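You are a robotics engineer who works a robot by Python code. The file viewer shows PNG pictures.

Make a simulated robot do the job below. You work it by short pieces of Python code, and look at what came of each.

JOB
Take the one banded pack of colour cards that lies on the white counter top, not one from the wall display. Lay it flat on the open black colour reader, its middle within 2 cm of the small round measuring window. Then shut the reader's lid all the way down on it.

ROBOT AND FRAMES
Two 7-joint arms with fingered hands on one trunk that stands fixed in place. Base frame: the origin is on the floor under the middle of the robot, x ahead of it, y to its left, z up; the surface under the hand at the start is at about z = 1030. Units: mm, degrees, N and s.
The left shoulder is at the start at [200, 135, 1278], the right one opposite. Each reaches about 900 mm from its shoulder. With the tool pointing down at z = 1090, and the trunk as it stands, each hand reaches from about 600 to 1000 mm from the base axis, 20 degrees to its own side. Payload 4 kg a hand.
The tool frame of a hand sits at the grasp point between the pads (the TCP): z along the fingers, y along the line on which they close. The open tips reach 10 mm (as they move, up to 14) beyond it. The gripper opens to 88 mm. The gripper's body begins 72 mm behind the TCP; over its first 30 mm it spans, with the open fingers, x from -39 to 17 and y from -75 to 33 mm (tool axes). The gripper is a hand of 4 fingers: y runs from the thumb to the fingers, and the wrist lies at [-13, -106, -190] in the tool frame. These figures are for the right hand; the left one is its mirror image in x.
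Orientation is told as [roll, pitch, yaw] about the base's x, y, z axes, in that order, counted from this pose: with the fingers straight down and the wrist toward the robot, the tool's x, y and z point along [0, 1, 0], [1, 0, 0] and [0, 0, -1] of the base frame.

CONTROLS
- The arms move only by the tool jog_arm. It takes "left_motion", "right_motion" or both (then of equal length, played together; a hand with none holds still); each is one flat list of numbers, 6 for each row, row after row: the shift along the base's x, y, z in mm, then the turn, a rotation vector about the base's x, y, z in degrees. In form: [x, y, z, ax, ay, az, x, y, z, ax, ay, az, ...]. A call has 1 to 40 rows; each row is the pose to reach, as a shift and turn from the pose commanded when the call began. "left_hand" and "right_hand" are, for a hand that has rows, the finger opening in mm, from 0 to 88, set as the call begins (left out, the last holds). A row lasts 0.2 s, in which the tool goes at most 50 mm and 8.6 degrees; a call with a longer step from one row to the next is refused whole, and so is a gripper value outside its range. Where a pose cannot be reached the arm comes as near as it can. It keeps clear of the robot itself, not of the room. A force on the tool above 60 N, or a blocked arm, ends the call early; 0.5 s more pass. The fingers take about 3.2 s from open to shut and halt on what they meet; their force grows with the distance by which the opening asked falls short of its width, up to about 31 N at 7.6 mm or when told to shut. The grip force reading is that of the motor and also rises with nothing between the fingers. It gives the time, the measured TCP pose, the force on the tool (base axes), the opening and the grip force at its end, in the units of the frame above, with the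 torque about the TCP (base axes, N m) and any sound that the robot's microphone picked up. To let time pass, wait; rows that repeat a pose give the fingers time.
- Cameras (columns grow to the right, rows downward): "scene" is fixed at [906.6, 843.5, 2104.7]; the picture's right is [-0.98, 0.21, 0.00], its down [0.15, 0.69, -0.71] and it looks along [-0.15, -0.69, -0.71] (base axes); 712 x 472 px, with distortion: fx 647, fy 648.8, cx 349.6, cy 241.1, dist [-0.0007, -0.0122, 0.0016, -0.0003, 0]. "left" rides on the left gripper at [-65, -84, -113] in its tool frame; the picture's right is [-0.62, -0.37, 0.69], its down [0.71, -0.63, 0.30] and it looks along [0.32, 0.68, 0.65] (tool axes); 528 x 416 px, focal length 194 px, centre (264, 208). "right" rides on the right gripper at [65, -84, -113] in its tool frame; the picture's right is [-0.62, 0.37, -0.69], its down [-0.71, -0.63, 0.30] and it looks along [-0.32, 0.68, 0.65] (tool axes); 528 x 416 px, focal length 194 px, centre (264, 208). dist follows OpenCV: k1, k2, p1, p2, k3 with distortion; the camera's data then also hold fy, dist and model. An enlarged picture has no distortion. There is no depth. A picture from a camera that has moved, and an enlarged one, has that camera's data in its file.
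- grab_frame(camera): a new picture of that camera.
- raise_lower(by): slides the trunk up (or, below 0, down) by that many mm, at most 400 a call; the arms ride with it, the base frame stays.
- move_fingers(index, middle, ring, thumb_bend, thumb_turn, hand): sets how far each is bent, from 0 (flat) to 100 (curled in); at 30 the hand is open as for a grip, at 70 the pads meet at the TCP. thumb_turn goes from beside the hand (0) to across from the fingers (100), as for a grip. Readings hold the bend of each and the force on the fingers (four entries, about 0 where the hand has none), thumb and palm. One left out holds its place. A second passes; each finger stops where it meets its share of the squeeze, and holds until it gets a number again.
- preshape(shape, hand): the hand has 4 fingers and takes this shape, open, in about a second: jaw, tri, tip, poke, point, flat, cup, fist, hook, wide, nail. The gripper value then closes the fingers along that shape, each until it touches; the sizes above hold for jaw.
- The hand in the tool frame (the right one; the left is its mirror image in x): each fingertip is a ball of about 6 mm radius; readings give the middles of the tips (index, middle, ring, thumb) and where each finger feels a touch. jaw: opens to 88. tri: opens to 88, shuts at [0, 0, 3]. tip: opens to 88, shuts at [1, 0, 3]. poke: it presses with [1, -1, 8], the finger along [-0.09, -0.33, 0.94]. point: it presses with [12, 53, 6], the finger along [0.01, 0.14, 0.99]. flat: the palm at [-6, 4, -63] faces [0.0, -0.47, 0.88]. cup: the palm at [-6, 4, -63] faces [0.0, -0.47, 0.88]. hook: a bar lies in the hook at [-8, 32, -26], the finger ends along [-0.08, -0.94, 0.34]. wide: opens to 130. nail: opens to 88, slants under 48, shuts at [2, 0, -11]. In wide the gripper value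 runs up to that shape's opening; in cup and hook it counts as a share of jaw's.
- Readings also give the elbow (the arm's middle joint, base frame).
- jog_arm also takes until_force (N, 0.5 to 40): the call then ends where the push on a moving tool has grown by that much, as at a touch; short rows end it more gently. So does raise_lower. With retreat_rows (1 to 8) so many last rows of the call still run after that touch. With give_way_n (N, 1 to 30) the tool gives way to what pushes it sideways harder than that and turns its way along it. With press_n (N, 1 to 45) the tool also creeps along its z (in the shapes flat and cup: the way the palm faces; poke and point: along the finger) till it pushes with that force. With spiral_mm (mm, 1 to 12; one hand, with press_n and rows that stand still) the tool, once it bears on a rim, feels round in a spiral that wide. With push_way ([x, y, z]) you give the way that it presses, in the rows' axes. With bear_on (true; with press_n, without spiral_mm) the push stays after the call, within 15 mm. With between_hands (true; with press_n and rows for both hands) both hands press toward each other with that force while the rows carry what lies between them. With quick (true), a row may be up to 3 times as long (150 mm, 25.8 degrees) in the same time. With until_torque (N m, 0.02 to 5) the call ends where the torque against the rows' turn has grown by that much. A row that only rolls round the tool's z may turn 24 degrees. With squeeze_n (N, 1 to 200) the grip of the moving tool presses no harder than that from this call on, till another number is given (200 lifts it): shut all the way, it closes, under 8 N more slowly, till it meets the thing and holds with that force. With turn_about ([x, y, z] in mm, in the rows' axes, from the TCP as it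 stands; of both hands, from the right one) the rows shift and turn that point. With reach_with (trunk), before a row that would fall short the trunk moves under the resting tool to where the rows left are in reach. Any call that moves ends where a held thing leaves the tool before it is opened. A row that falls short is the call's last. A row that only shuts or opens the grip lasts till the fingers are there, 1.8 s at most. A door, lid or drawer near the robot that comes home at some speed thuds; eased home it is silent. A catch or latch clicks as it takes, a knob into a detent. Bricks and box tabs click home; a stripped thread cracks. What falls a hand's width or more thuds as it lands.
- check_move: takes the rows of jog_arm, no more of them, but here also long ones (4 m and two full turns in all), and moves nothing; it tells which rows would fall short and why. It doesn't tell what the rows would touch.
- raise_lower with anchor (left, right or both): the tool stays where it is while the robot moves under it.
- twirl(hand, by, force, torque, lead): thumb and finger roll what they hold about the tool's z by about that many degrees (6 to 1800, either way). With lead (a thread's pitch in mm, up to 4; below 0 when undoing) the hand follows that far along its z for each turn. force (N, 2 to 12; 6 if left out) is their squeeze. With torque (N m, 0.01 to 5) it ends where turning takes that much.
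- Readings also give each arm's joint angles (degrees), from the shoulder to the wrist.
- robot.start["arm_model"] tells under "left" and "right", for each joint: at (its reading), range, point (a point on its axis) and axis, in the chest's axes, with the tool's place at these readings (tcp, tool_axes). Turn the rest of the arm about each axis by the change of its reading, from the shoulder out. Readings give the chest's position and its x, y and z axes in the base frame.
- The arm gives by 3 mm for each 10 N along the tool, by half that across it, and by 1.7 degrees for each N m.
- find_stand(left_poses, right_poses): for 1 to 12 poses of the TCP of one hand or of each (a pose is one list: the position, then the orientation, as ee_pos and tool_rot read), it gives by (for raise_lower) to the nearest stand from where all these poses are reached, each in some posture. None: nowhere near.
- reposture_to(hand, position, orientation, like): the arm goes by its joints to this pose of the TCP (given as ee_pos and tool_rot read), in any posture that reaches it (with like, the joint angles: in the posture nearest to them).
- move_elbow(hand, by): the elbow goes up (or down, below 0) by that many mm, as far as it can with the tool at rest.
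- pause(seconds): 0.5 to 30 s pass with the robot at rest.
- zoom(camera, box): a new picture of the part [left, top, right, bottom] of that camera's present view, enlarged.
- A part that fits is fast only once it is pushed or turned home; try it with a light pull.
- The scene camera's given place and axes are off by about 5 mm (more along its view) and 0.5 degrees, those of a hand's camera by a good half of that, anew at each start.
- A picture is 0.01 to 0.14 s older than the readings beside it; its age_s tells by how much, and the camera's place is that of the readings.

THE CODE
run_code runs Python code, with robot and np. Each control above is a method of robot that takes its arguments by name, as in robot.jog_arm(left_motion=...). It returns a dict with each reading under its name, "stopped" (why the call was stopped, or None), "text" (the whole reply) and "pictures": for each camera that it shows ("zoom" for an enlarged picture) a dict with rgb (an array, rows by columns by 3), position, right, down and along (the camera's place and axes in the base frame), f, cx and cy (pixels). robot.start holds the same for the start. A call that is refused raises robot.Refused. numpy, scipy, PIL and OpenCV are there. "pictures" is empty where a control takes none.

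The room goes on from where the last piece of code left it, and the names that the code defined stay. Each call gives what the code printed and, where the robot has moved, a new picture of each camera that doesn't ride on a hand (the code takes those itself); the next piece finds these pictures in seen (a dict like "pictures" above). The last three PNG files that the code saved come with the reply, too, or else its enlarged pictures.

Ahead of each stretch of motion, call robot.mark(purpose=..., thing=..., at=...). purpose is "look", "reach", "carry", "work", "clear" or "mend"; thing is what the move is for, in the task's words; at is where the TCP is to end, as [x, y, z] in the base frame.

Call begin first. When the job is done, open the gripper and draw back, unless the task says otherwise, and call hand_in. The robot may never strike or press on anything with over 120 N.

Request:
begin()

```text
The code runs in /workdir/runs/start0.
t: 0.0
left_ee_pos: [574.8, 211.4, 1440.7]
left_tool_rot: [0.0, 0.0, 0.1]
left_force: [-0.5, -0.5, 0.8]
left_ft_torque: [0.04, 0.01, -0.02]
left_finger_gap: 87.6
left_finger_force: 0.1
left_shape: jaw
left_bend: [30.0, 30.0, 30.0, 30.0, 97.0]
left_finger forces: [0.1, 0.1, 0.1, 0.1, 0.0, 0.1]
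left_fingertips: [[-5.1, 49.4, 3.1], [9.2, 50.7, 2.7], [22.8, 50.7, -0.6], [-0.3, -49.9, 0.1]]
left_joint angles: [5.4, -12.6, -10.6, 109.8, 10.3, 47.2, -21.0]
left_elbow: [157.6, 137.3, 1639.0]
right_ee_pos: [624.1, -174.2, 1418.2]
right_tool_rot: [0.1, 0.1, 0.1]
right_force: [0.2, -0.9, 0.5]
right_ft_torque: [-0.01, 0.02, -0.03]
right_finger_gap: 87.6
right_finger_force: 0.0
right_shape: jaw
right_bend: [30.0, 30.0, 30.0, 30.0, 97.0]
right_finger forces: [0.1, 0.1, 0.1, 0.0, 0.0, 0.1]
right_fingertips: [[5.2, 48.8, 2.8], [-9.2, 49.6, 3.5], [-22.2, 50.3, 0.3], [0.2, -50.7, 0.3]]
right_joint angles: [5.8, -5.8, -3.1, 108.0, 7.7, 41.5, -13.1]
right_elbow: [202.0, -135.7, 1640.4]
trunk travel left (down, up): [-733.0, 37.0]
chest position: [201.3, -0.2, 1277.8]
chest axes: [[1.0, -0.0002, -0.0011], [0.0002, 1.0, 0.0], [0.0011, 0.0, 1.0]]
at 0 s; pictures: scene
```

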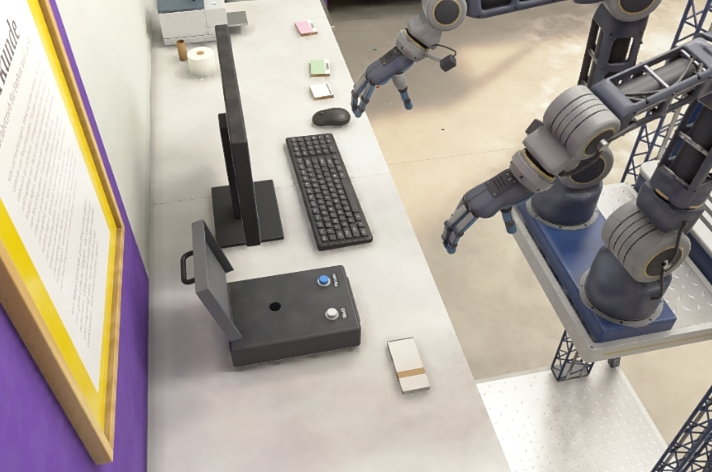

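```python
from PIL import Image
import json
print(robot.start.keys())
for k,v in robot.start['pictures']['scene'].items():
    if k!='rgb': print(k,v)
print(json.dumps(robot.start['arm_model'],default=lambda o: o.tolist() if hasattr(o,'tolist') else str(o)))
z1=robot.zoom(camera='scene',box=[165,200,375,380])
z2=robot.zoom(camera='scene',box=[360,320,460,410])
z3=robot.zoom(camera='scene',box=[270,0,380,130])
for k,v in z1['pictures']['zoom'].items():
    print(k,v if k!='rgb' else v.shape)
```

```text
dict_keys(['stopped', 'text', 't', 'left_ee_pos', 'left_tool_rot', 'left_force', 'left_ft_torque', 'left_finger_gap', 'left_finger_force', 'left_shape', 'left_bend', 'left_finger forces', 'left_fingertips', 'left_joint angles', 'left_elbow', 'right_ee_pos', 'right_tool_rot', 'right_force', 'right_ft_torque', 'right_finger_gap', 'right_finger_force', 'right_shape', 'right_bend', 'right_finger forces', 'right_fingertips', 'right_joint angles', 'right_elbow', 'trunk travel left (down, up)', 'chest position', 'chest axes', 'pictures', 'arm_model'])
position [ 906.6  843.5 2104.7]
right [-0.9768  0.2143  0.    ]
down [ 0.1512  0.6892 -0.7086]
along [-0.1519 -0.6922 -0.7056]
f 647.0
cx 349.6
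cy 241.1
fy 648.8
dist [-0.0007 -0.0122  0.0016 -0.0003  0.    ]
model radial
age_s 0.042
{"left": {"at": [5.36, -12.57, -10.56, 109.84, 10.27, 47.23, -21.0], "range": [[-124.0, 124.0], [-84.0, 118.0], [-147.0, 147.0], [2.0, 147.0], [-164.0, 164.0], [-115.0, 115.0], [-172.0, 172.0]], "point": [[-1.2, 135.0, -149.5], [-1.4, 135.0, 0.5], [-24.9, 132.8, 106.0], [-45.1, 137.7, 360.1], [56.9, 167.3, 383.6], [264.7, 224.4, 355.6], [306.9, 224.4, 299.7]], "axis": [[-0.0011, 0.0, 1.0], [-0.0934, 0.9956, -0.0001], [0.2177, 0.0203, -0.9758], [-0.2699, 0.962, -0.0401], [-0.9562, -0.2629, 0.1291], [-0.2858, 0.9336, -0.2161], [-0.6026, 0.0002, 0.7981]], "slides": [false, false, false, false, false, false, false], "tcp": [370.8, 211.8, 165.9], "tool_axes": [[0.0002, 1.0, -0.0002], [1.0, -0.0002, 0.001], [0.001, -0.0002, -1.0]]}, "right": {"at": [5.84, -5.83, -3.11, 107.95, 7.71, 41.48, -13.13], "range": [[-124.0, 124.0], [-84.0, 118.0], [-147.0, 147.0], [2.0, 147.0], [-164.0, 164.0], [-115.0, 115.0], [-172.0, 172.0]], "point": [[-1.2, -135.0, -149.5], [-1.4, -135.0, 0.5], [-12.4, -133.9, 108.0], [-1.8, -137.1, 362.8], [104.6, -153.9, 377.6], [314.6, -186.6, 332.1], [356.8, -186.6, 276.3]], "axis": [[0.0011, 0.0, -1.0], [0.1017, 0.9948, 0.0001], [-0.1021, 0.0103, 0.9947], [0.1553, 0.9879, 0.0057], [0.9662, -0.1507, -0.2092], [0.1815, 0.9738, 0.1368], [0.6027, -0.0002, -0.798]], "slides": [false, false, false, false, false, false, false], "tcp": [420.7, -174.1, 142.4], "tool_axes": [[0.0003, 1.0, -0.0001], [1.0, -0.0003, 0.0011], [0.0011, -0.0001, -1.0]]}}
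position [ 906.6  843.5 2104.7]
right [-0.9768  0.2143  0.    ]
down [ 0.1512  0.6892 -0.7086]
along [-0.1519 -0.6922 -0.7056]
f 1710.5
cx 566.3
cy 108.6
age_s 0.042
rgb (475, 712, 3)
at 0 s; pictures: 002_zoom.png, 003_zoom.png, 004_zoom.png
```

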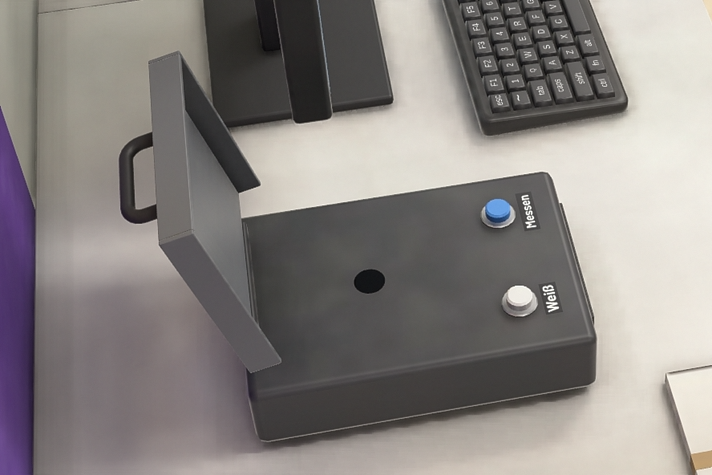

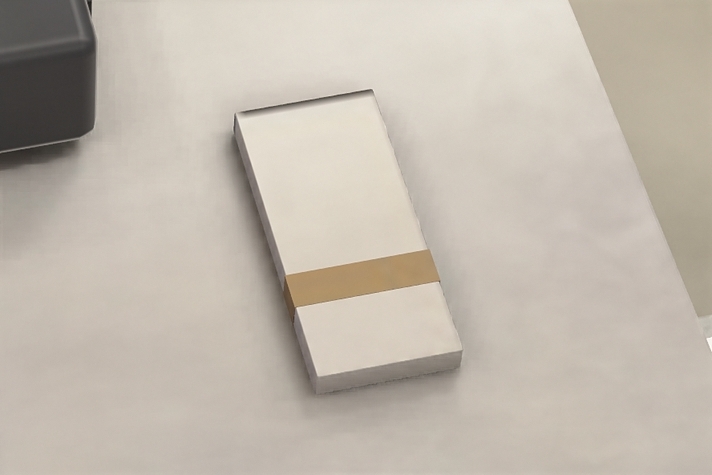

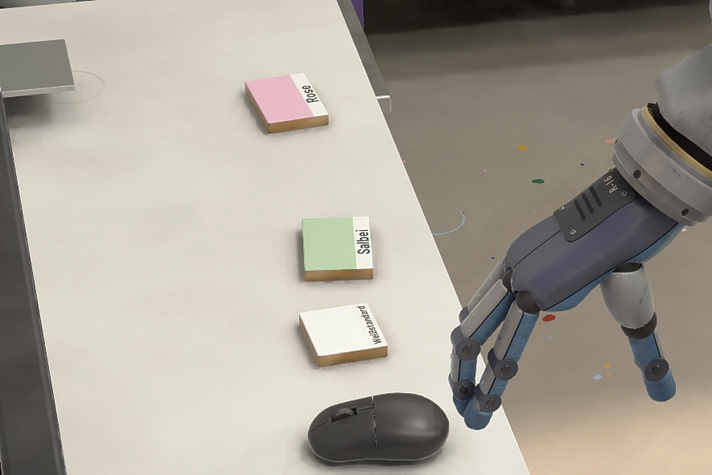

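```python
L0=robot.grab_frame(camera='left')['pictures']['left']
R0=robot.grab_frame(camera='right')['pictures']['right']
S0=robot.start['pictures']['scene']
def save(p,name,s=2):
    im=Image.fromarray(p['rgb'].astype(np.uint8)); im=im.resize((im.width*s,im.height*s),Image.LANCZOS); im.save(name)
save(L0,'L0.png');save(R0,'R0.png');save(S0,'S0.png')
for p in (L0,R0):
    print({k:v for k,v in p.items() if k!='rgb'})
```

```text
{'position': array([ 488.5,  147.1, 1553.8]), 'right': array([-0.3695, -0.6201, -0.6921]), 'down': array([-0.6303,  0.7145, -0.3035]), 'along': array([ 0.6827,  0.3241, -0.6549]), 'f': 193.6, 'cx': 264.0, 'cy': 208.0, 'age_s': 0.029}
{'position': array([ 540.9, -109.6, 1531.5]), 'right': array([ 0.3684, -0.6202,  0.6925]), 'down': array([-0.6311, -0.7139, -0.3035]), 'along': array([ 0.6826, -0.3253, -0.6544]), 'f': 193.6, 'cx': 264.0, 'cy': 208.0, 'age_s': 0.039}
at 0 s; pictures: L0.png, R0.png, S0.png
```

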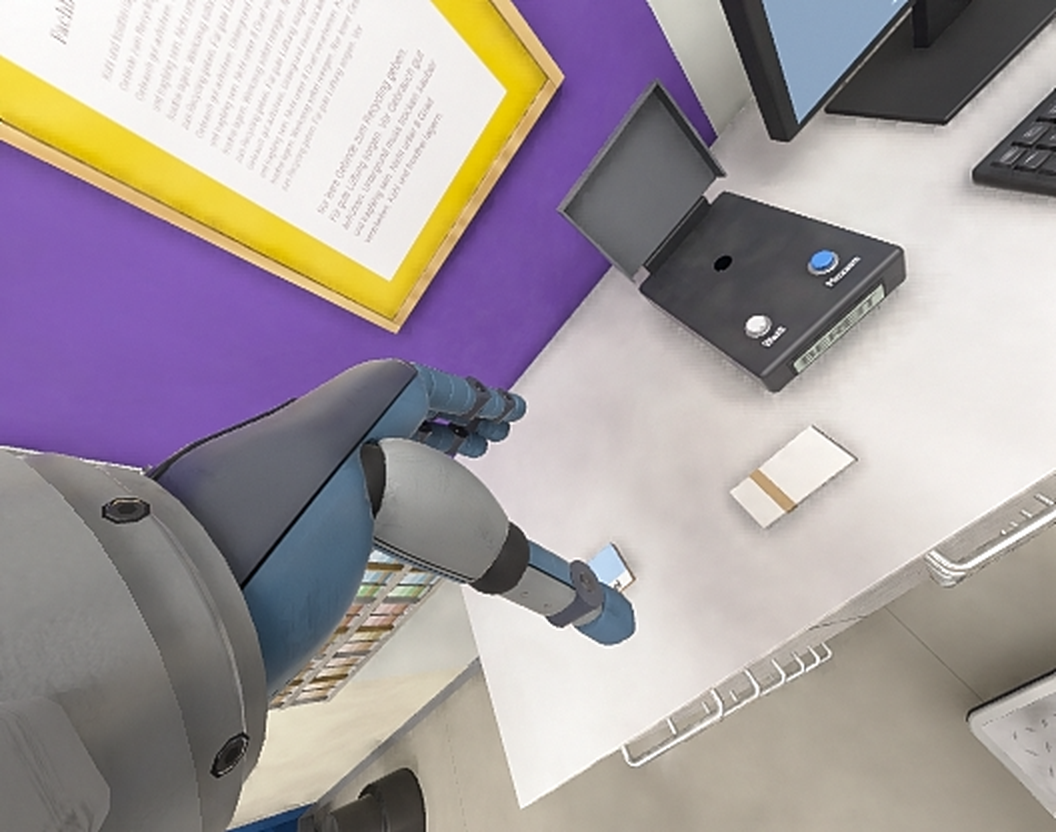

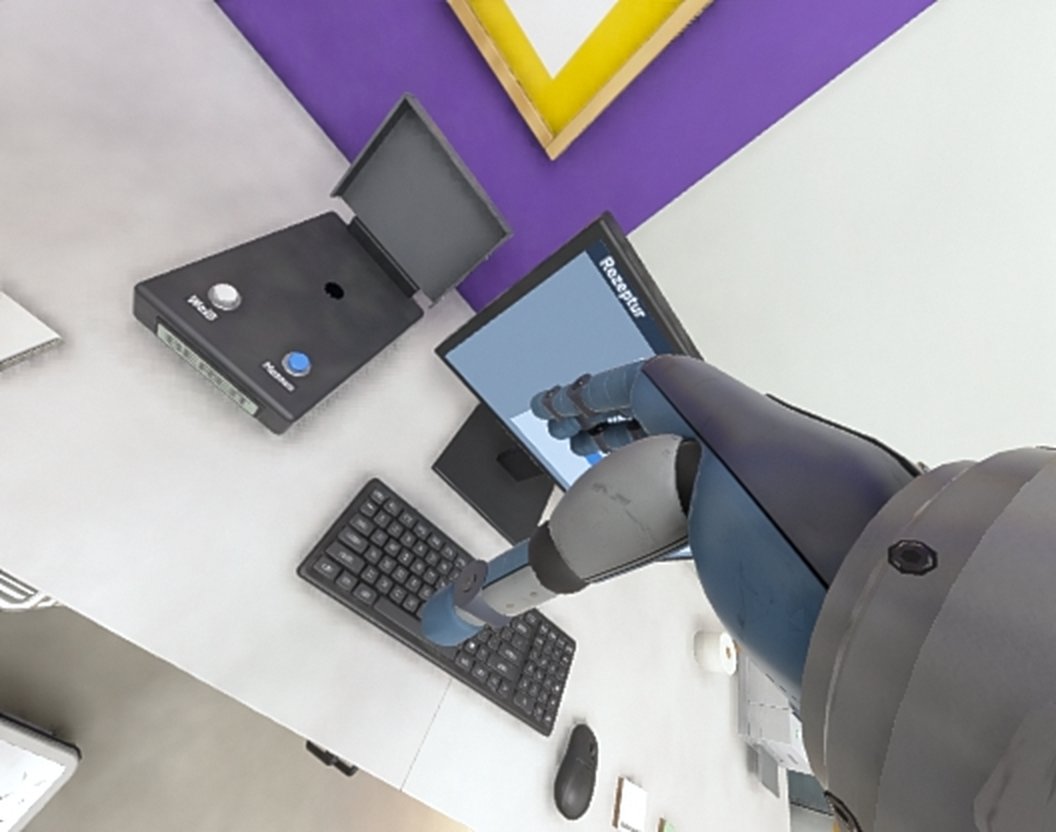

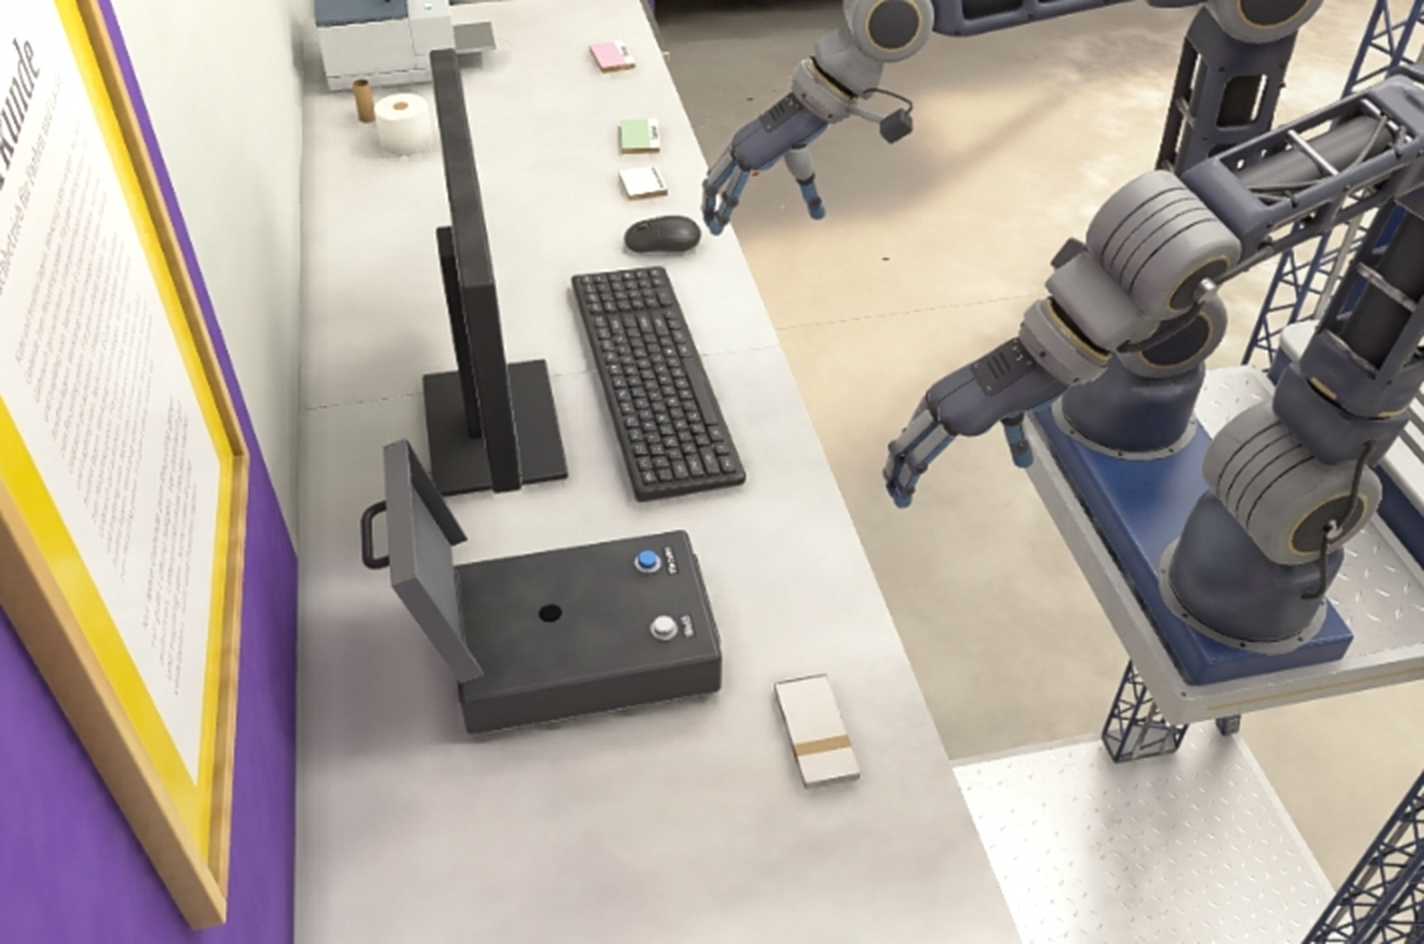

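```python
ZS_r=z1['pictures']['zoom']; ZS_p=z2['pictures']['zoom']
ZL_r=robot.zoom(camera='left',box=[265,30,465,205])['pictures']['zoom']
ZL_p=robot.zoom(camera='left',box=[350,200,445,275])['pictures']['zoom']
ZR_r=robot.zoom(camera='right',box=[55,40,270,225])['pictures']['zoom']
for p in (ZL_r,ZL_p,ZR_r): print(p['rgb'].shape,p['f'],p['cx'],p['cy'])
save(ZL_r,'a.png');save(ZL_p,'b.png');save(ZR_r,'c.png')
```

```text
(416, 528, 3) 460.2 23.9 423.1
(416, 528, 3) 1073.9 -476.5 44.4
(416, 528, 3) 435.4 492.2 377.8
at 0 s; pictures: a.png, b.png, c.png
```

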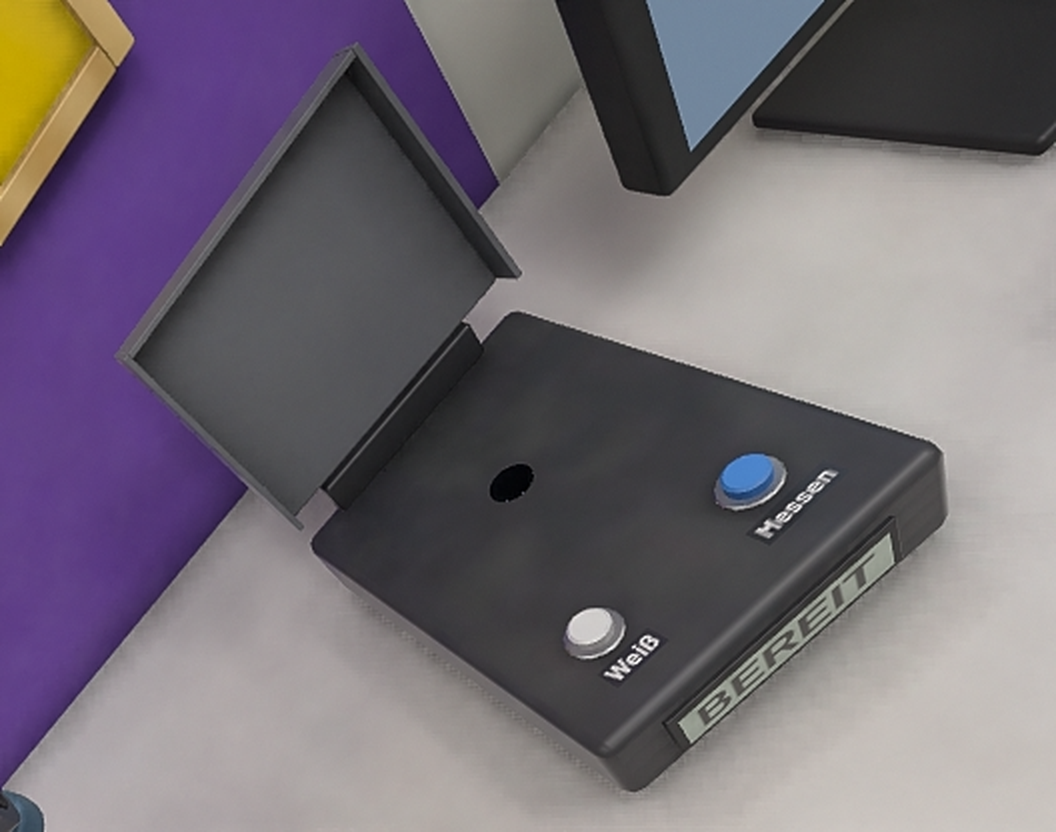

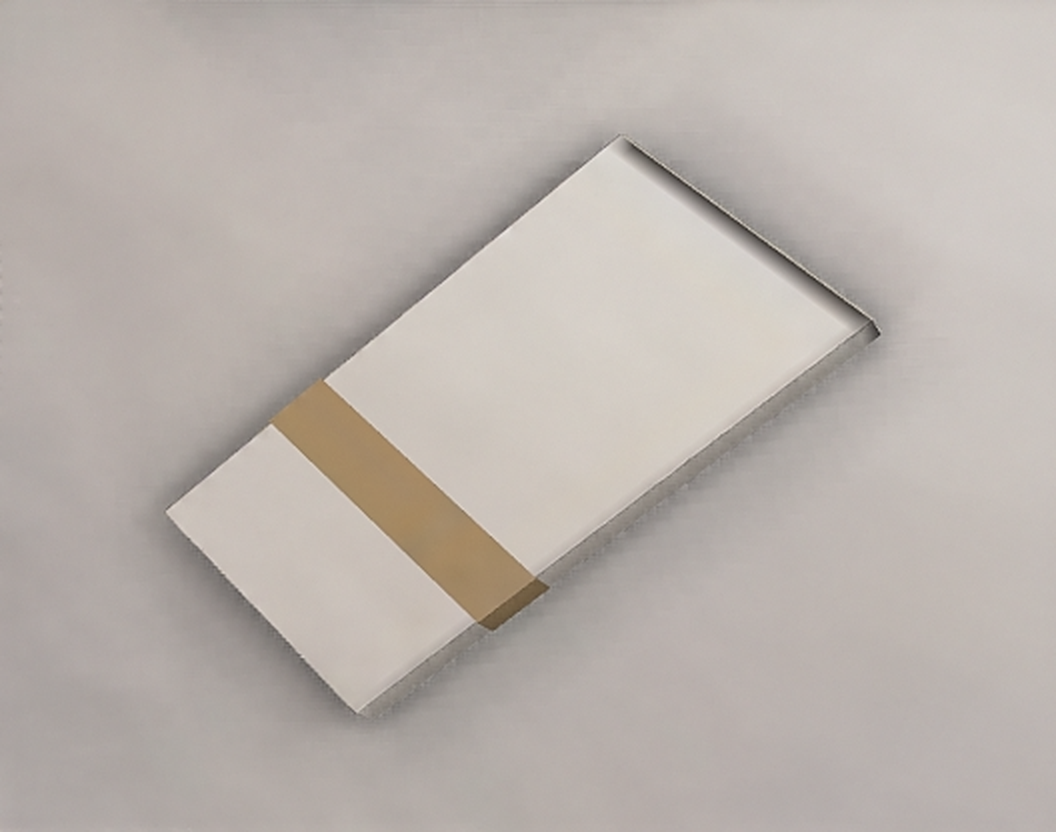

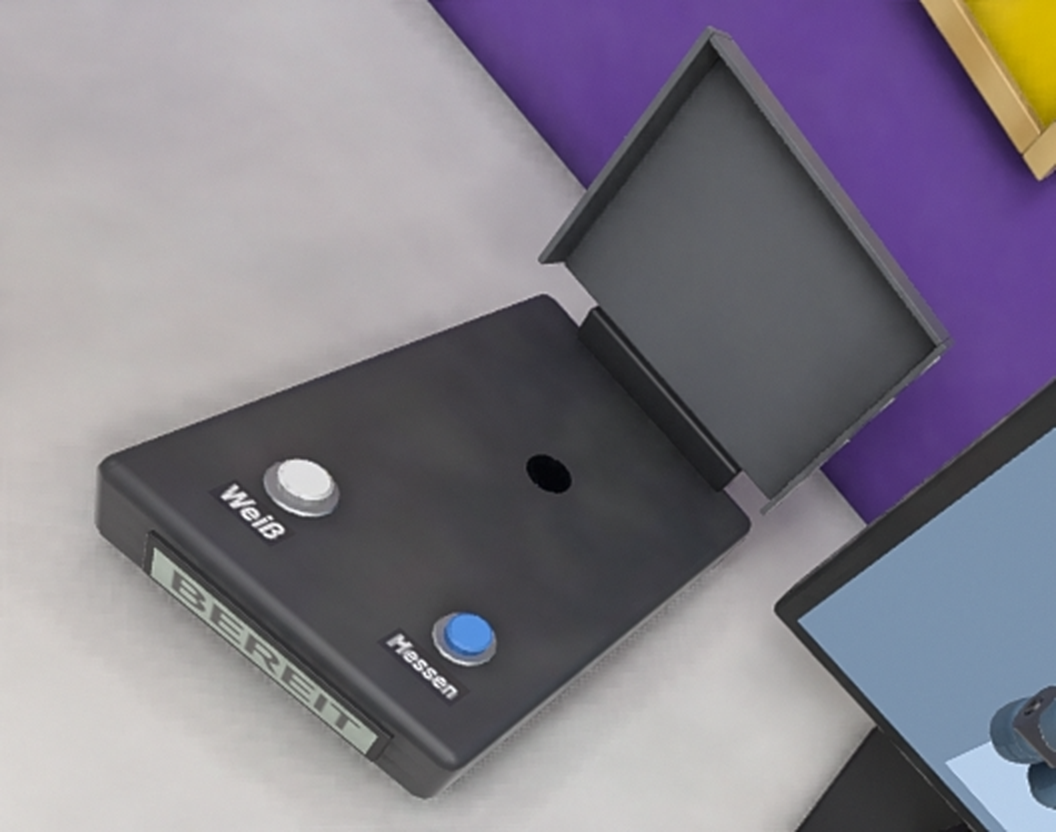

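```python
np.set_printoptions(precision=1,suppress=True,linewidth=160)
def ray(p,u,v,s=1):
    u=(u+0.5)/s-0.5 if s!=1 else u; v=(v+0.5)/s-0.5 if s!=1 else v
    d=np.array(p['along'])+np.array(p['right'])*(u-p['cx'])/p['f']+np.array(p['down'])*(v-p['cy'])/p.get('fy',p['f'])
    return np.array(p['position'],float),d/np.linalg.norm(d)
def tri(*rs):
    A=np.zeros((3,3));b=np.zeros(3)
    for o,d in rs:
        M=np.eye(3)-np.outer(d,d);A+=M;b+=M@o
    x=np.linalg.solve(A,b)
    return x,np.array([np.linalg.norm(np.cross(x-o,d)) for o,d in rs])
def onz(r,z):
    o,d=r;return o+d*(z-o[2])/d[2]
def proj(p,x,s=1):
    d=np.array(x)-p['position'];w=d@p['along']
    return np.array([(p['cx']+p['f']*(d@p['right'])/w+0.5)*s-0.5,(p['cy']+p.get('fy',p['f'])*(d@p['down'])/w+0.5)*s-0.5])
F={
'window':[(ZS_r,369.5,281,1),(ZL_r,511,482,2),(ZR_r,549,473,2)],
'blue':[(ZS_r,498,208,1),(ZL_r,747,474,2),(ZR_r,469,634,2)],
'white':[(ZS_r,520,295,1),(ZL_r,591,625,2),(ZR_r,305,478,2)],
'lid_top_L_rim':[(ZS_r,192,231,1),(ZL_r,127,361,2),(ZR_r,711,27,2)],
'lid_top_R_rim':[(ZS_r,180,51,1),(ZL_r,356,43,2),(ZR_r,944,347,2)],
'lid_top_L_back':[(ZS_r,160,244,1),(ZL_r,115,356,2),(ZR_r,729,37,2)],
'lid_top_R_back':[(ZS_r,149,62,1),(ZL_r,338,53,2),(ZR_r,953,342,2)],
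'lid_bot_L_rim':[(ZS_r,281,363,1),(ZL_r,301,529,2),(ZR_r,539,260,2)],
'lid_bot_R_rim':[(ZS_r,260,184,1),(ZL_r,521,273,2),(ZR_r,765,514,2)],
'p_farR':[(ZS_p,235,113,1),(ZL_p,621,134,2)],
'p_nearR':[(ZS_p,373,89.5,1),(ZL_p,874,320,2)],
'p_nearL':[(ZS_p,462,350,1),(ZL_p,357,712,2)],
'p_farL':[(ZS_p,316,376.5,1),(ZL_p,166,512,2)],
'band1_far':[(ZS_p,286,275,1),(ZL_p,322,379,2)],
'band2_near':[(ZS_p,440,281,1),(ZL_p,478,622,2)],
}
P={}
for k,v in F.items():
    x,e=tri(*[ray(*a) for a in v]);P[k]=x;print(k,x,e, tri(*[ray(*a) for a in v[1:]])[0] if len(v)>2 else '')
print(onz(ray(ZS_p,317,393),1030),onz(ray(ZS_p,461,367),1030))
print(onz(ray(ZL_p,881,334,2),1030))
ZS_h=robot.zoom(camera='scene',box=[165,210,265,350])['pictures']['zoom']
save(ZS_h,'a.png')
```

```text
window [ 878.5    0.7 1093.4] [3.5 5.  6. ] [ 895.3    0.  1074.8]
blue [ 770.5  -45.  1100.3] [3.9 4.8 5.7] [ 782.7  -47.3 1082.5]
white [ 770.5   45.6 1101.9] [3.5 3.9 5.3] [ 780.6   46.5 1087.4]
lid_top_L_rim [ 988.7   87.8 1274.9] [2.6 6.1 6.1] [1009.7   91.1 1263.6]
lid_top_R_rim [ 986.8  -86.1 1275.9] [2.9 5.4 6. ] [1009.3  -90.5 1264.3]
lid_top_L_back [1010.4   88.1 1268.8] [2.8 5.6 5.9] [1033.2   91.3 1257. ]
lid_top_R_back [1009.4  -86.7 1268.9] [2.6 5.4 6. ] [1031.8  -90.9 1257.5]
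lid_bot_L_rim [ 950.4   88.5 1126.3] [3.3 5.  6.2] [ 970.1   91.4 1109.3]
lid_bot_R_rim [ 949.9  -87.5 1127.2] [4.2 5.5 7.5] [ 973.6  -92.8 1107.1]
p_farR [ 664.3   95.9 1040.8] [0.8 0.8] 
p_nearR [ 609.9   95.9 1040.3] [0.5 0.5] 
p_nearL [ 610.6  214.  1040. ] [1.1 1.1] 
p_farL [ 664.7  213.9 1040.3] [1.5 1.5] 
band1_far [ 664.5  170.8 1041.5] [1. 1.] 
band2_near [ 610.   184.6 1040.6] [0.9 0.9] 
[ 665.   213.4 1030. ] [ 611.2  214.1 1030. ]
[ 609.4   96.4 1030. ]
at 0 s; pictures: a.png
```

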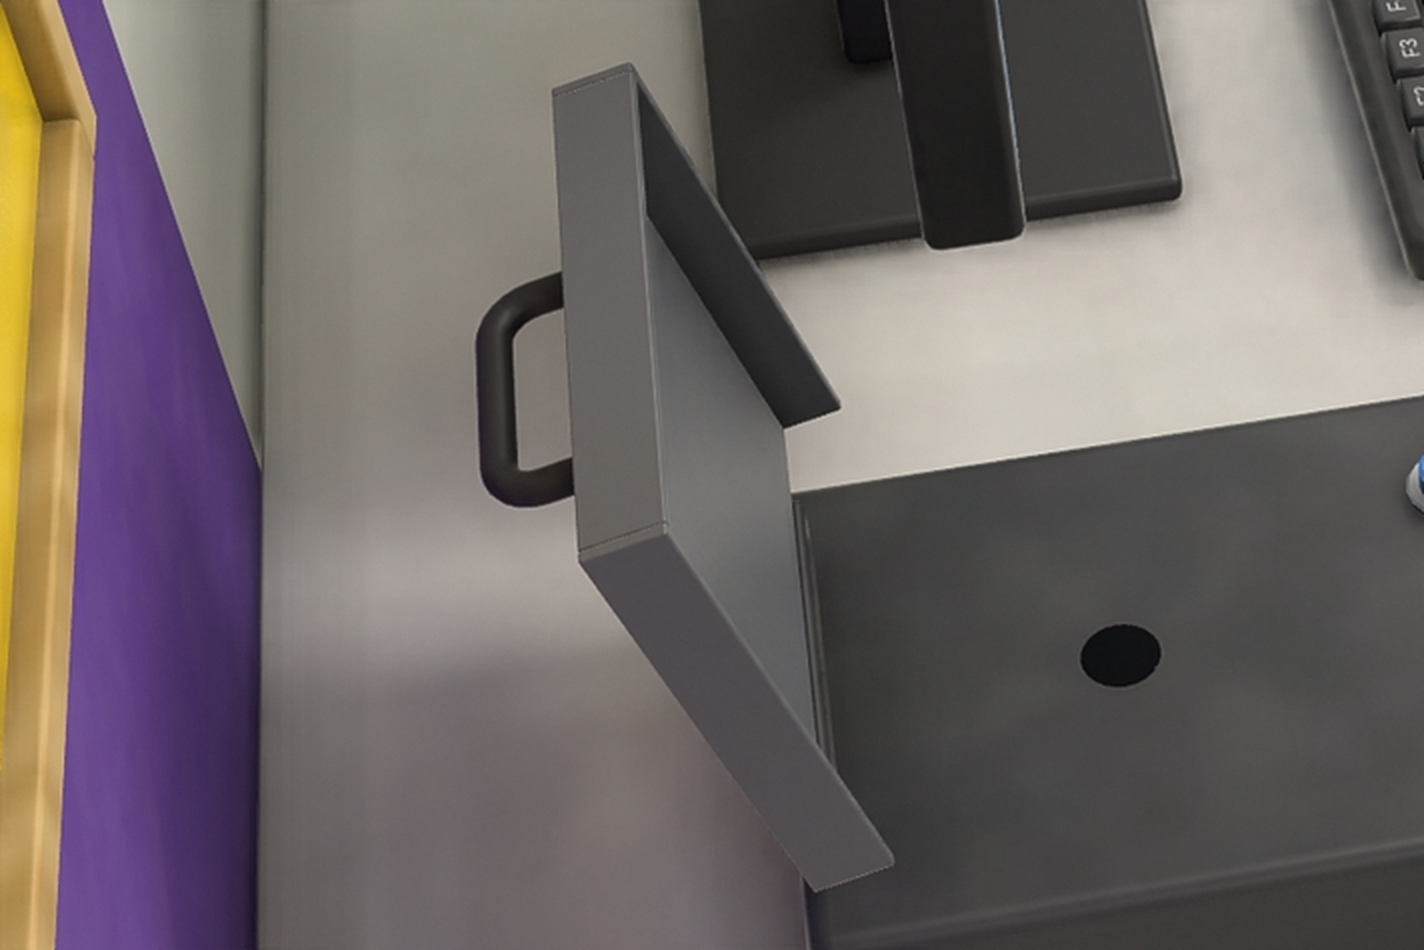

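```python
from scipy.optimize import least_squares
from scipy.spatial.transform import Rotation as Rot
def camid(p):
    pos=p['position']
    return 0 if pos[2]>2000 else (1 if pos[1]>0 else 2)
def corr(p,c):
    R=Rot.from_rotvec(np.radians(c[3:])).as_matrix()
    q=dict(p);q['position']=np.array(p['position'])+c[:3]
    for k in('right','down','along'):q[k]=R@np.array(p[k])
    return q
ZR_p=robot.zoom(camera='right',box=[0,130,80,200])['pictures']['zoom']
save(ZR_p,'a.png')
keys=list(F)
def res(x):
    C=x[:18].reshape(3,6);X=x[18:].reshape(-1,3);r=[]
    for k,xx in zip(keys,X):
        for p,u,v,s in F[k]:
            q=corr(p,C[camid(p)])
            r+=list((proj(q,xx,s)-[u,v])/s/0.8)
    r+=list(C[0,:3]/5)+list(C[0,3:]/0.4)
    for i in(1,2): r+=list(C[i,:3]/3)+list(C[i,3:]/0.35)
    for k in('p_farR','p_nearR','p_nearL','p_farL'): r.append((X[keys.index(k)][2]-1040.5)/8)
    return np.array(r)
x0=np.r_[np.zeros(18),np.concatenate([P[k] for k in keys])]
sol=least_squares(res,x0)
C=sol.x[:18].reshape(3,6)
np.set_printoptions(precision=2)
print(C,sol.cost)
np.set_printoptions(precision=1)
for k,xx in zip(keys,sol.x[18:].reshape(-1,3)):print(k,xx)
```

```text
[[-1.15  2.49  0.21 -0.2   0.    0.24]
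 [ 1.17 -2.91  0.64 -0.15 -0.12 -0.38]
 [-0.75  2.02 -0.65  0.36  0.16  0.06]] 10.913572819151366
window [ 877.4   -0.1 1096.7]
blue [ 769.4  -45.  1104.9]
white [ 769.4   44.8 1106.3]
lid_top_L_rim [ 988.3   86.2 1276.7]
lid_top_R_rim [ 986.9  -87.5 1277. ]
lid_top_L_back [1010.    86.4 1270.1]
lid_top_R_back [1009.7  -88.2 1270. ]
lid_bot_L_rim [ 949.3   87.4 1128.6]
lid_bot_R_rim [ 949.1  -88.2 1129.2]
p_farR [ 666.1   90.9 1040.5]
p_nearR [ 611.5   91.2 1040.5]
p_nearL [ 612.4  209.7 1040.3]
p_farL [ 666.6  209.3 1040.3]
band1_far [ 666.4  166.1 1041.4]
band2_near [ 611.8  180.2 1040.9]
at 0 s; pictures: a.png
```

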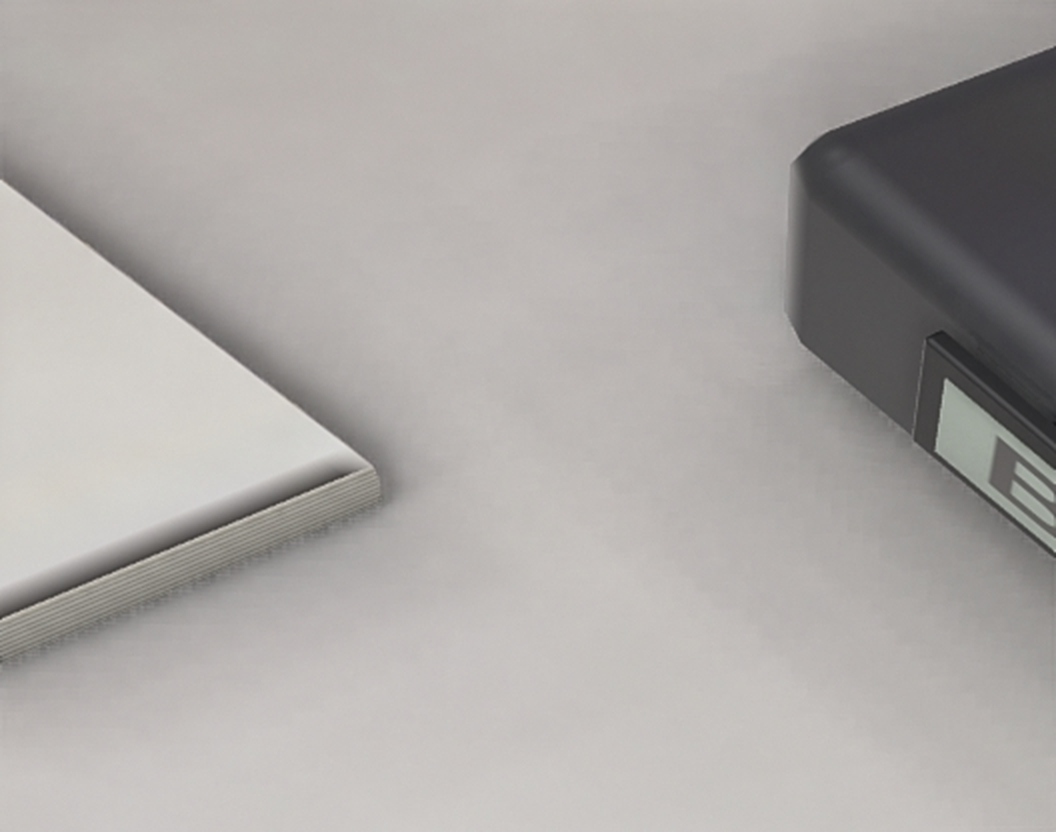

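```python
cS=lambda p:corr(p,C[0])
r1=ray(cS(ZS_h),493,312,2);r2=ray(cS(ZS_h),498,498,2)
for z in (1230,1235,1240,1245,1250): print(z,onz(r1,z),onz(r2,z))
print('hinge block', tri(ray(corr(ZL_r,C[1]),325,487,2),ray(corr(ZR_r,C[2]),594,309,2)), tri(ray(corr(ZL_r,C[1]),344,510,2),ray(corr(ZR_r,C[2]),579,334,2)))
print(tri(ray(corr(ZL_r,C[1]),467,324,2),ray(corr(ZR_r,C[2]),739,473,2)),tri(ray(corr(ZL_r,C[1]),483,350,2),ray(corr(ZR_r,C[2]),721,492,2)))
print('wall',onz(ray(cS(ZS_h),260,700,2),1030))
print('monitor corner',tri(ray(corr(ZL_r,C[1]),668,193,2),ray(corr(ZR_r,C[2]),776,608,2)))
print('monitor top',tri(ray(cS(S0),494,286,2),ray(corr(R0,C[2]),603,213,2)))
print('frame corner',tri(ray(cS(S0),248,457,2),ray(corr(R0,C[2]),553,158,2),ray(corr(L0,C[1]),564,77,2)))
print('reader front', onz(ray(cS(ZS_r),596,383),1030), onz(ray(cS(ZS_r),260,442),1030))
cur=np.array(robot.start['left_ee_pos'])
rows=[]
for p,th in [([639,149,1090],0),([639,149,1042],0),([660,130,1150],0),([877,-2,1140],0),([877,-2,1108],0),([900,-9,1310],15),([1000,-9,1305],22),([1000,-9,1252],20),([850,-9,1220],45),([800,-9,1125],45)]:
    rows+=list(np.array(p)-cur)+[0,-th,0]
print(robot.check_move(left_motion=[float(a) for a in rows])['text'])
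ZS_hand=robot.zoom(camera='scene',box=[425,140,565,265])['pictures']['zoom']
save(ZS_hand,'a.png')
```

```text
1230 [1035.   -46.8 1230. ] [1035.8   23.2 1230. ]
1235 [1034.2  -41.7 1235. ] [1035.   28. 1235.]
1240 [1033.5  -36.6 1240. ] [1034.3   32.7 1240. ]
1245 [1032.7  -31.5 1245. ] [1033.6   37.4 1245. ]
1250 [1032.   -26.4 1250. ] [1032.8   42.1 1250. ]
hinge block (array([ 965.7,   57.4, 1121.3]), array([1., 1.])) (array([ 966.9,   57.9, 1095.7]), array([0.1, 0.1]))
(array([ 968.2,  -59.7, 1118.4]), array([0.1, 0.1])) (array([ 967.8,  -59.9, 1095. ]), array([0.3, 0.3]))
wall [1141.   -94.9 1030. ]
monitor corner (array([ 889.5, -132.4, 1145. ]), array([0.4, 0.4]))
monitor top (array([ 887.2, -127.5, 1411.9]), array([2.3, 2.3]))
frame corner (array([1121.6,  -48.5, 1318.3]), array([0.8, 0.9, 1.2]))
reader front [ 718.4   81.3 1030. ] [ 975.6   81.  1030. ]
every row is in reach
left fingertips at the last pose, as now bent (base frame): [[834.0, -14.0, 1161.0], [835.0, 0.0, 1161.0], [833.0, 14.0, 1163.0], [763.0, -9.0, 1091.0]]
at 0 s; pictures: scene, a.png
```

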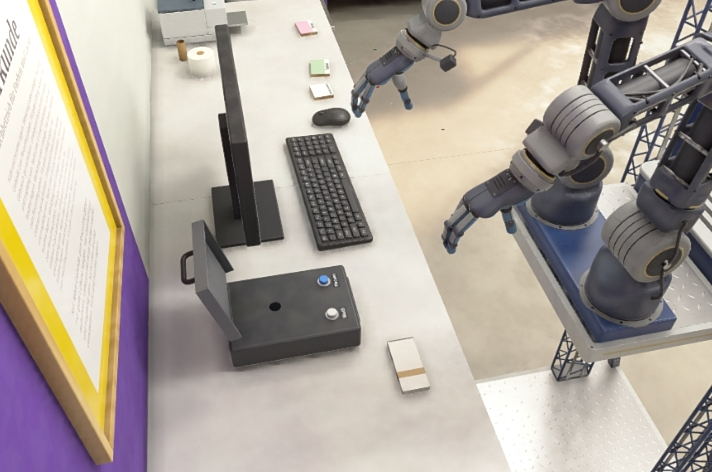

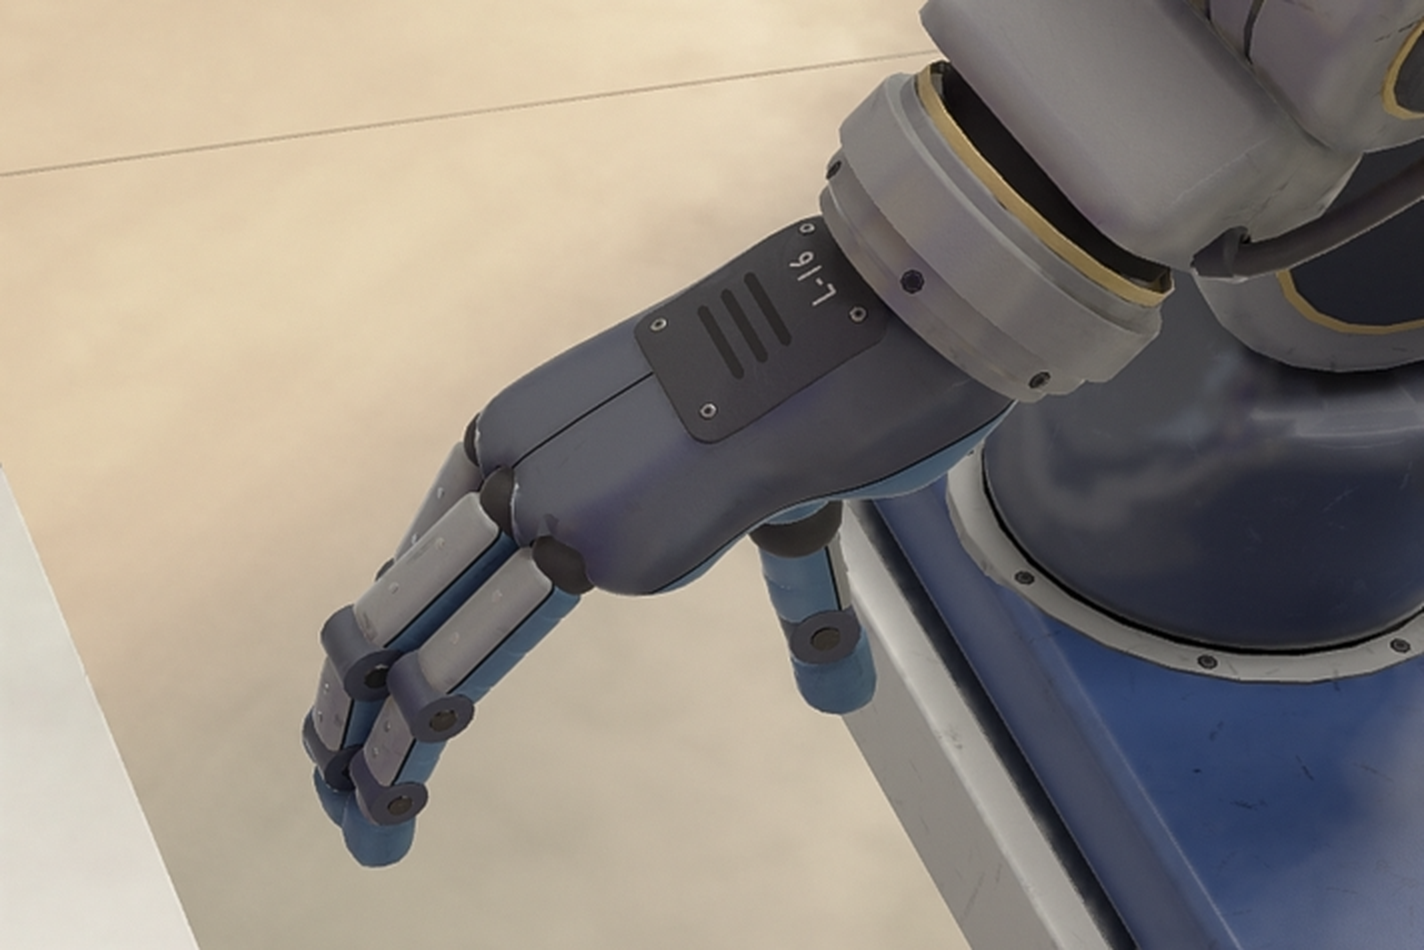

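```python
cmd={'p':np.array(robot.start['left_ee_pos'],float),'th':0.0}
def show(r):
    print({k:r[k] for k in r if k.startswith('left') or k in('stopped','t','chest position') or 'sound' in k or 'touch' in k})
def ease(n): 
    t=np.arange(1,n+1)/n
    return 0.35*t+0.65*(0.5-0.5*np.cos(np.pi*t))
def go(pts,ths=None,**kw):
    pts=np.array(pts,float)
    if ths is None: ths=[cmd['th']]*len(pts)
    rows=[]
    for p,th in zip(pts,ths): rows+=[float(a) for a in (p-cmd['p'])]+[0.0,-float(th-cmd['th']),0.0]
    r=robot.jog_arm(left_motion=rows,**kw)
    if r['stopped'] or 'until_force' in kw or 'press_n' in kw or 'give_way_n' in kw:
        cmd['p']=np.array(r['left_ee_pos'],float);cmd['th']=-r['left_tool_rot'][1]
    else:
        cmd['p']=pts[-1].copy();cmd['th']=float(ths[-1])
    return r
def line(b,n):
    a=cmd['p'];b=np.array(b,float)
    return [a+(b-a)*s for s in ease(n)]
robot.mark(purpose='reach',thing='banded pack of colour cards',at=[639,149,1042])
r=go(line([639,149,1066],12),left_hand=72)
print(r['text'])
L1=robot.grab_frame(camera='left')['pictures']['left']
ZL1=robot.zoom(camera='left',box=[180,150,440,355])['pictures']['zoom']
ZS1=robot.zoom(camera='scene',box=[360,310,460,410])['pictures']['zoom']
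save(L1,'a.png');save(ZL1,'b.png');save(ZS1,'c.png')
```

```text
t: 4.3
left_ee_pos: [637.2, 149.4, 1070.2]
left_tool_rot: [0.0, 0.0, 0.1]
left_force: [-0.1, -0.4, 0.3]
left_ft_torque: [-0.05, 0.0, 0.0]
left_finger_gap: 71.6
left_finger_force: 0.1
left_shape: jaw
left_bend: [38.0, 37.0, 37.0, 37.0, 98.0]
left_finger forces: [0.0, 0.0, 0.0, 0.0, 0.1, 0.1]
left_fingertips: [[-5.1, 40.9, 3.0], [9.0, 42.3, 3.3], [22.7, 42.1, 0.3], [0.7, -42.9, 2.9]]
left_joint angles: [-23.7, 37.1, -32.9, 134.8, 144.7, 31.0, -139.7]
left_elbow: [429.8, 53.1, 1546.3]
right_ee_pos: [624.0, -173.9, 1418.3]
right_tool_rot: [0.1, 0.1, 0.1]
right_force: [0.2, 0.3, -0.4]
right_ft_torque: [0.0, 0.0, 0.02]
right_finger_gap: 87.9
right_finger_force: 0.1
right_shape: jaw
right_bend: [30.0, 30.0, 30.0, 30.0, 97.0]
right_finger forces: [0.0, 0.0, 0.1, 0.0, 0.1, 0.1]
right_fingertips: [[5.2, 48.8, 2.8], [-9.2, 49.6, 3.5], [-22.2, 50.3, 0.3], [0.2, -50.7, 0.3]]
right_joint angles: [5.7, -5.9, -3.2, 107.9, 7.6, 41.6, -13.0]
right_elbow: [202.0, -135.7, 1640.4]
left joints allow a turn about the tool's z of: [230.0, -340.0]
trunk travel left (down, up): [-733.0, 37.0]
chest position: [201.6, -0.3, 1277.3]
chest axes: [[1.0, 0.0, -0.0013], [0.0, 1.0, 0.0001], [0.0013, -0.0001, 1.0]]
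at 4 s; pictures: scene, a.png, b.png, c.png
```

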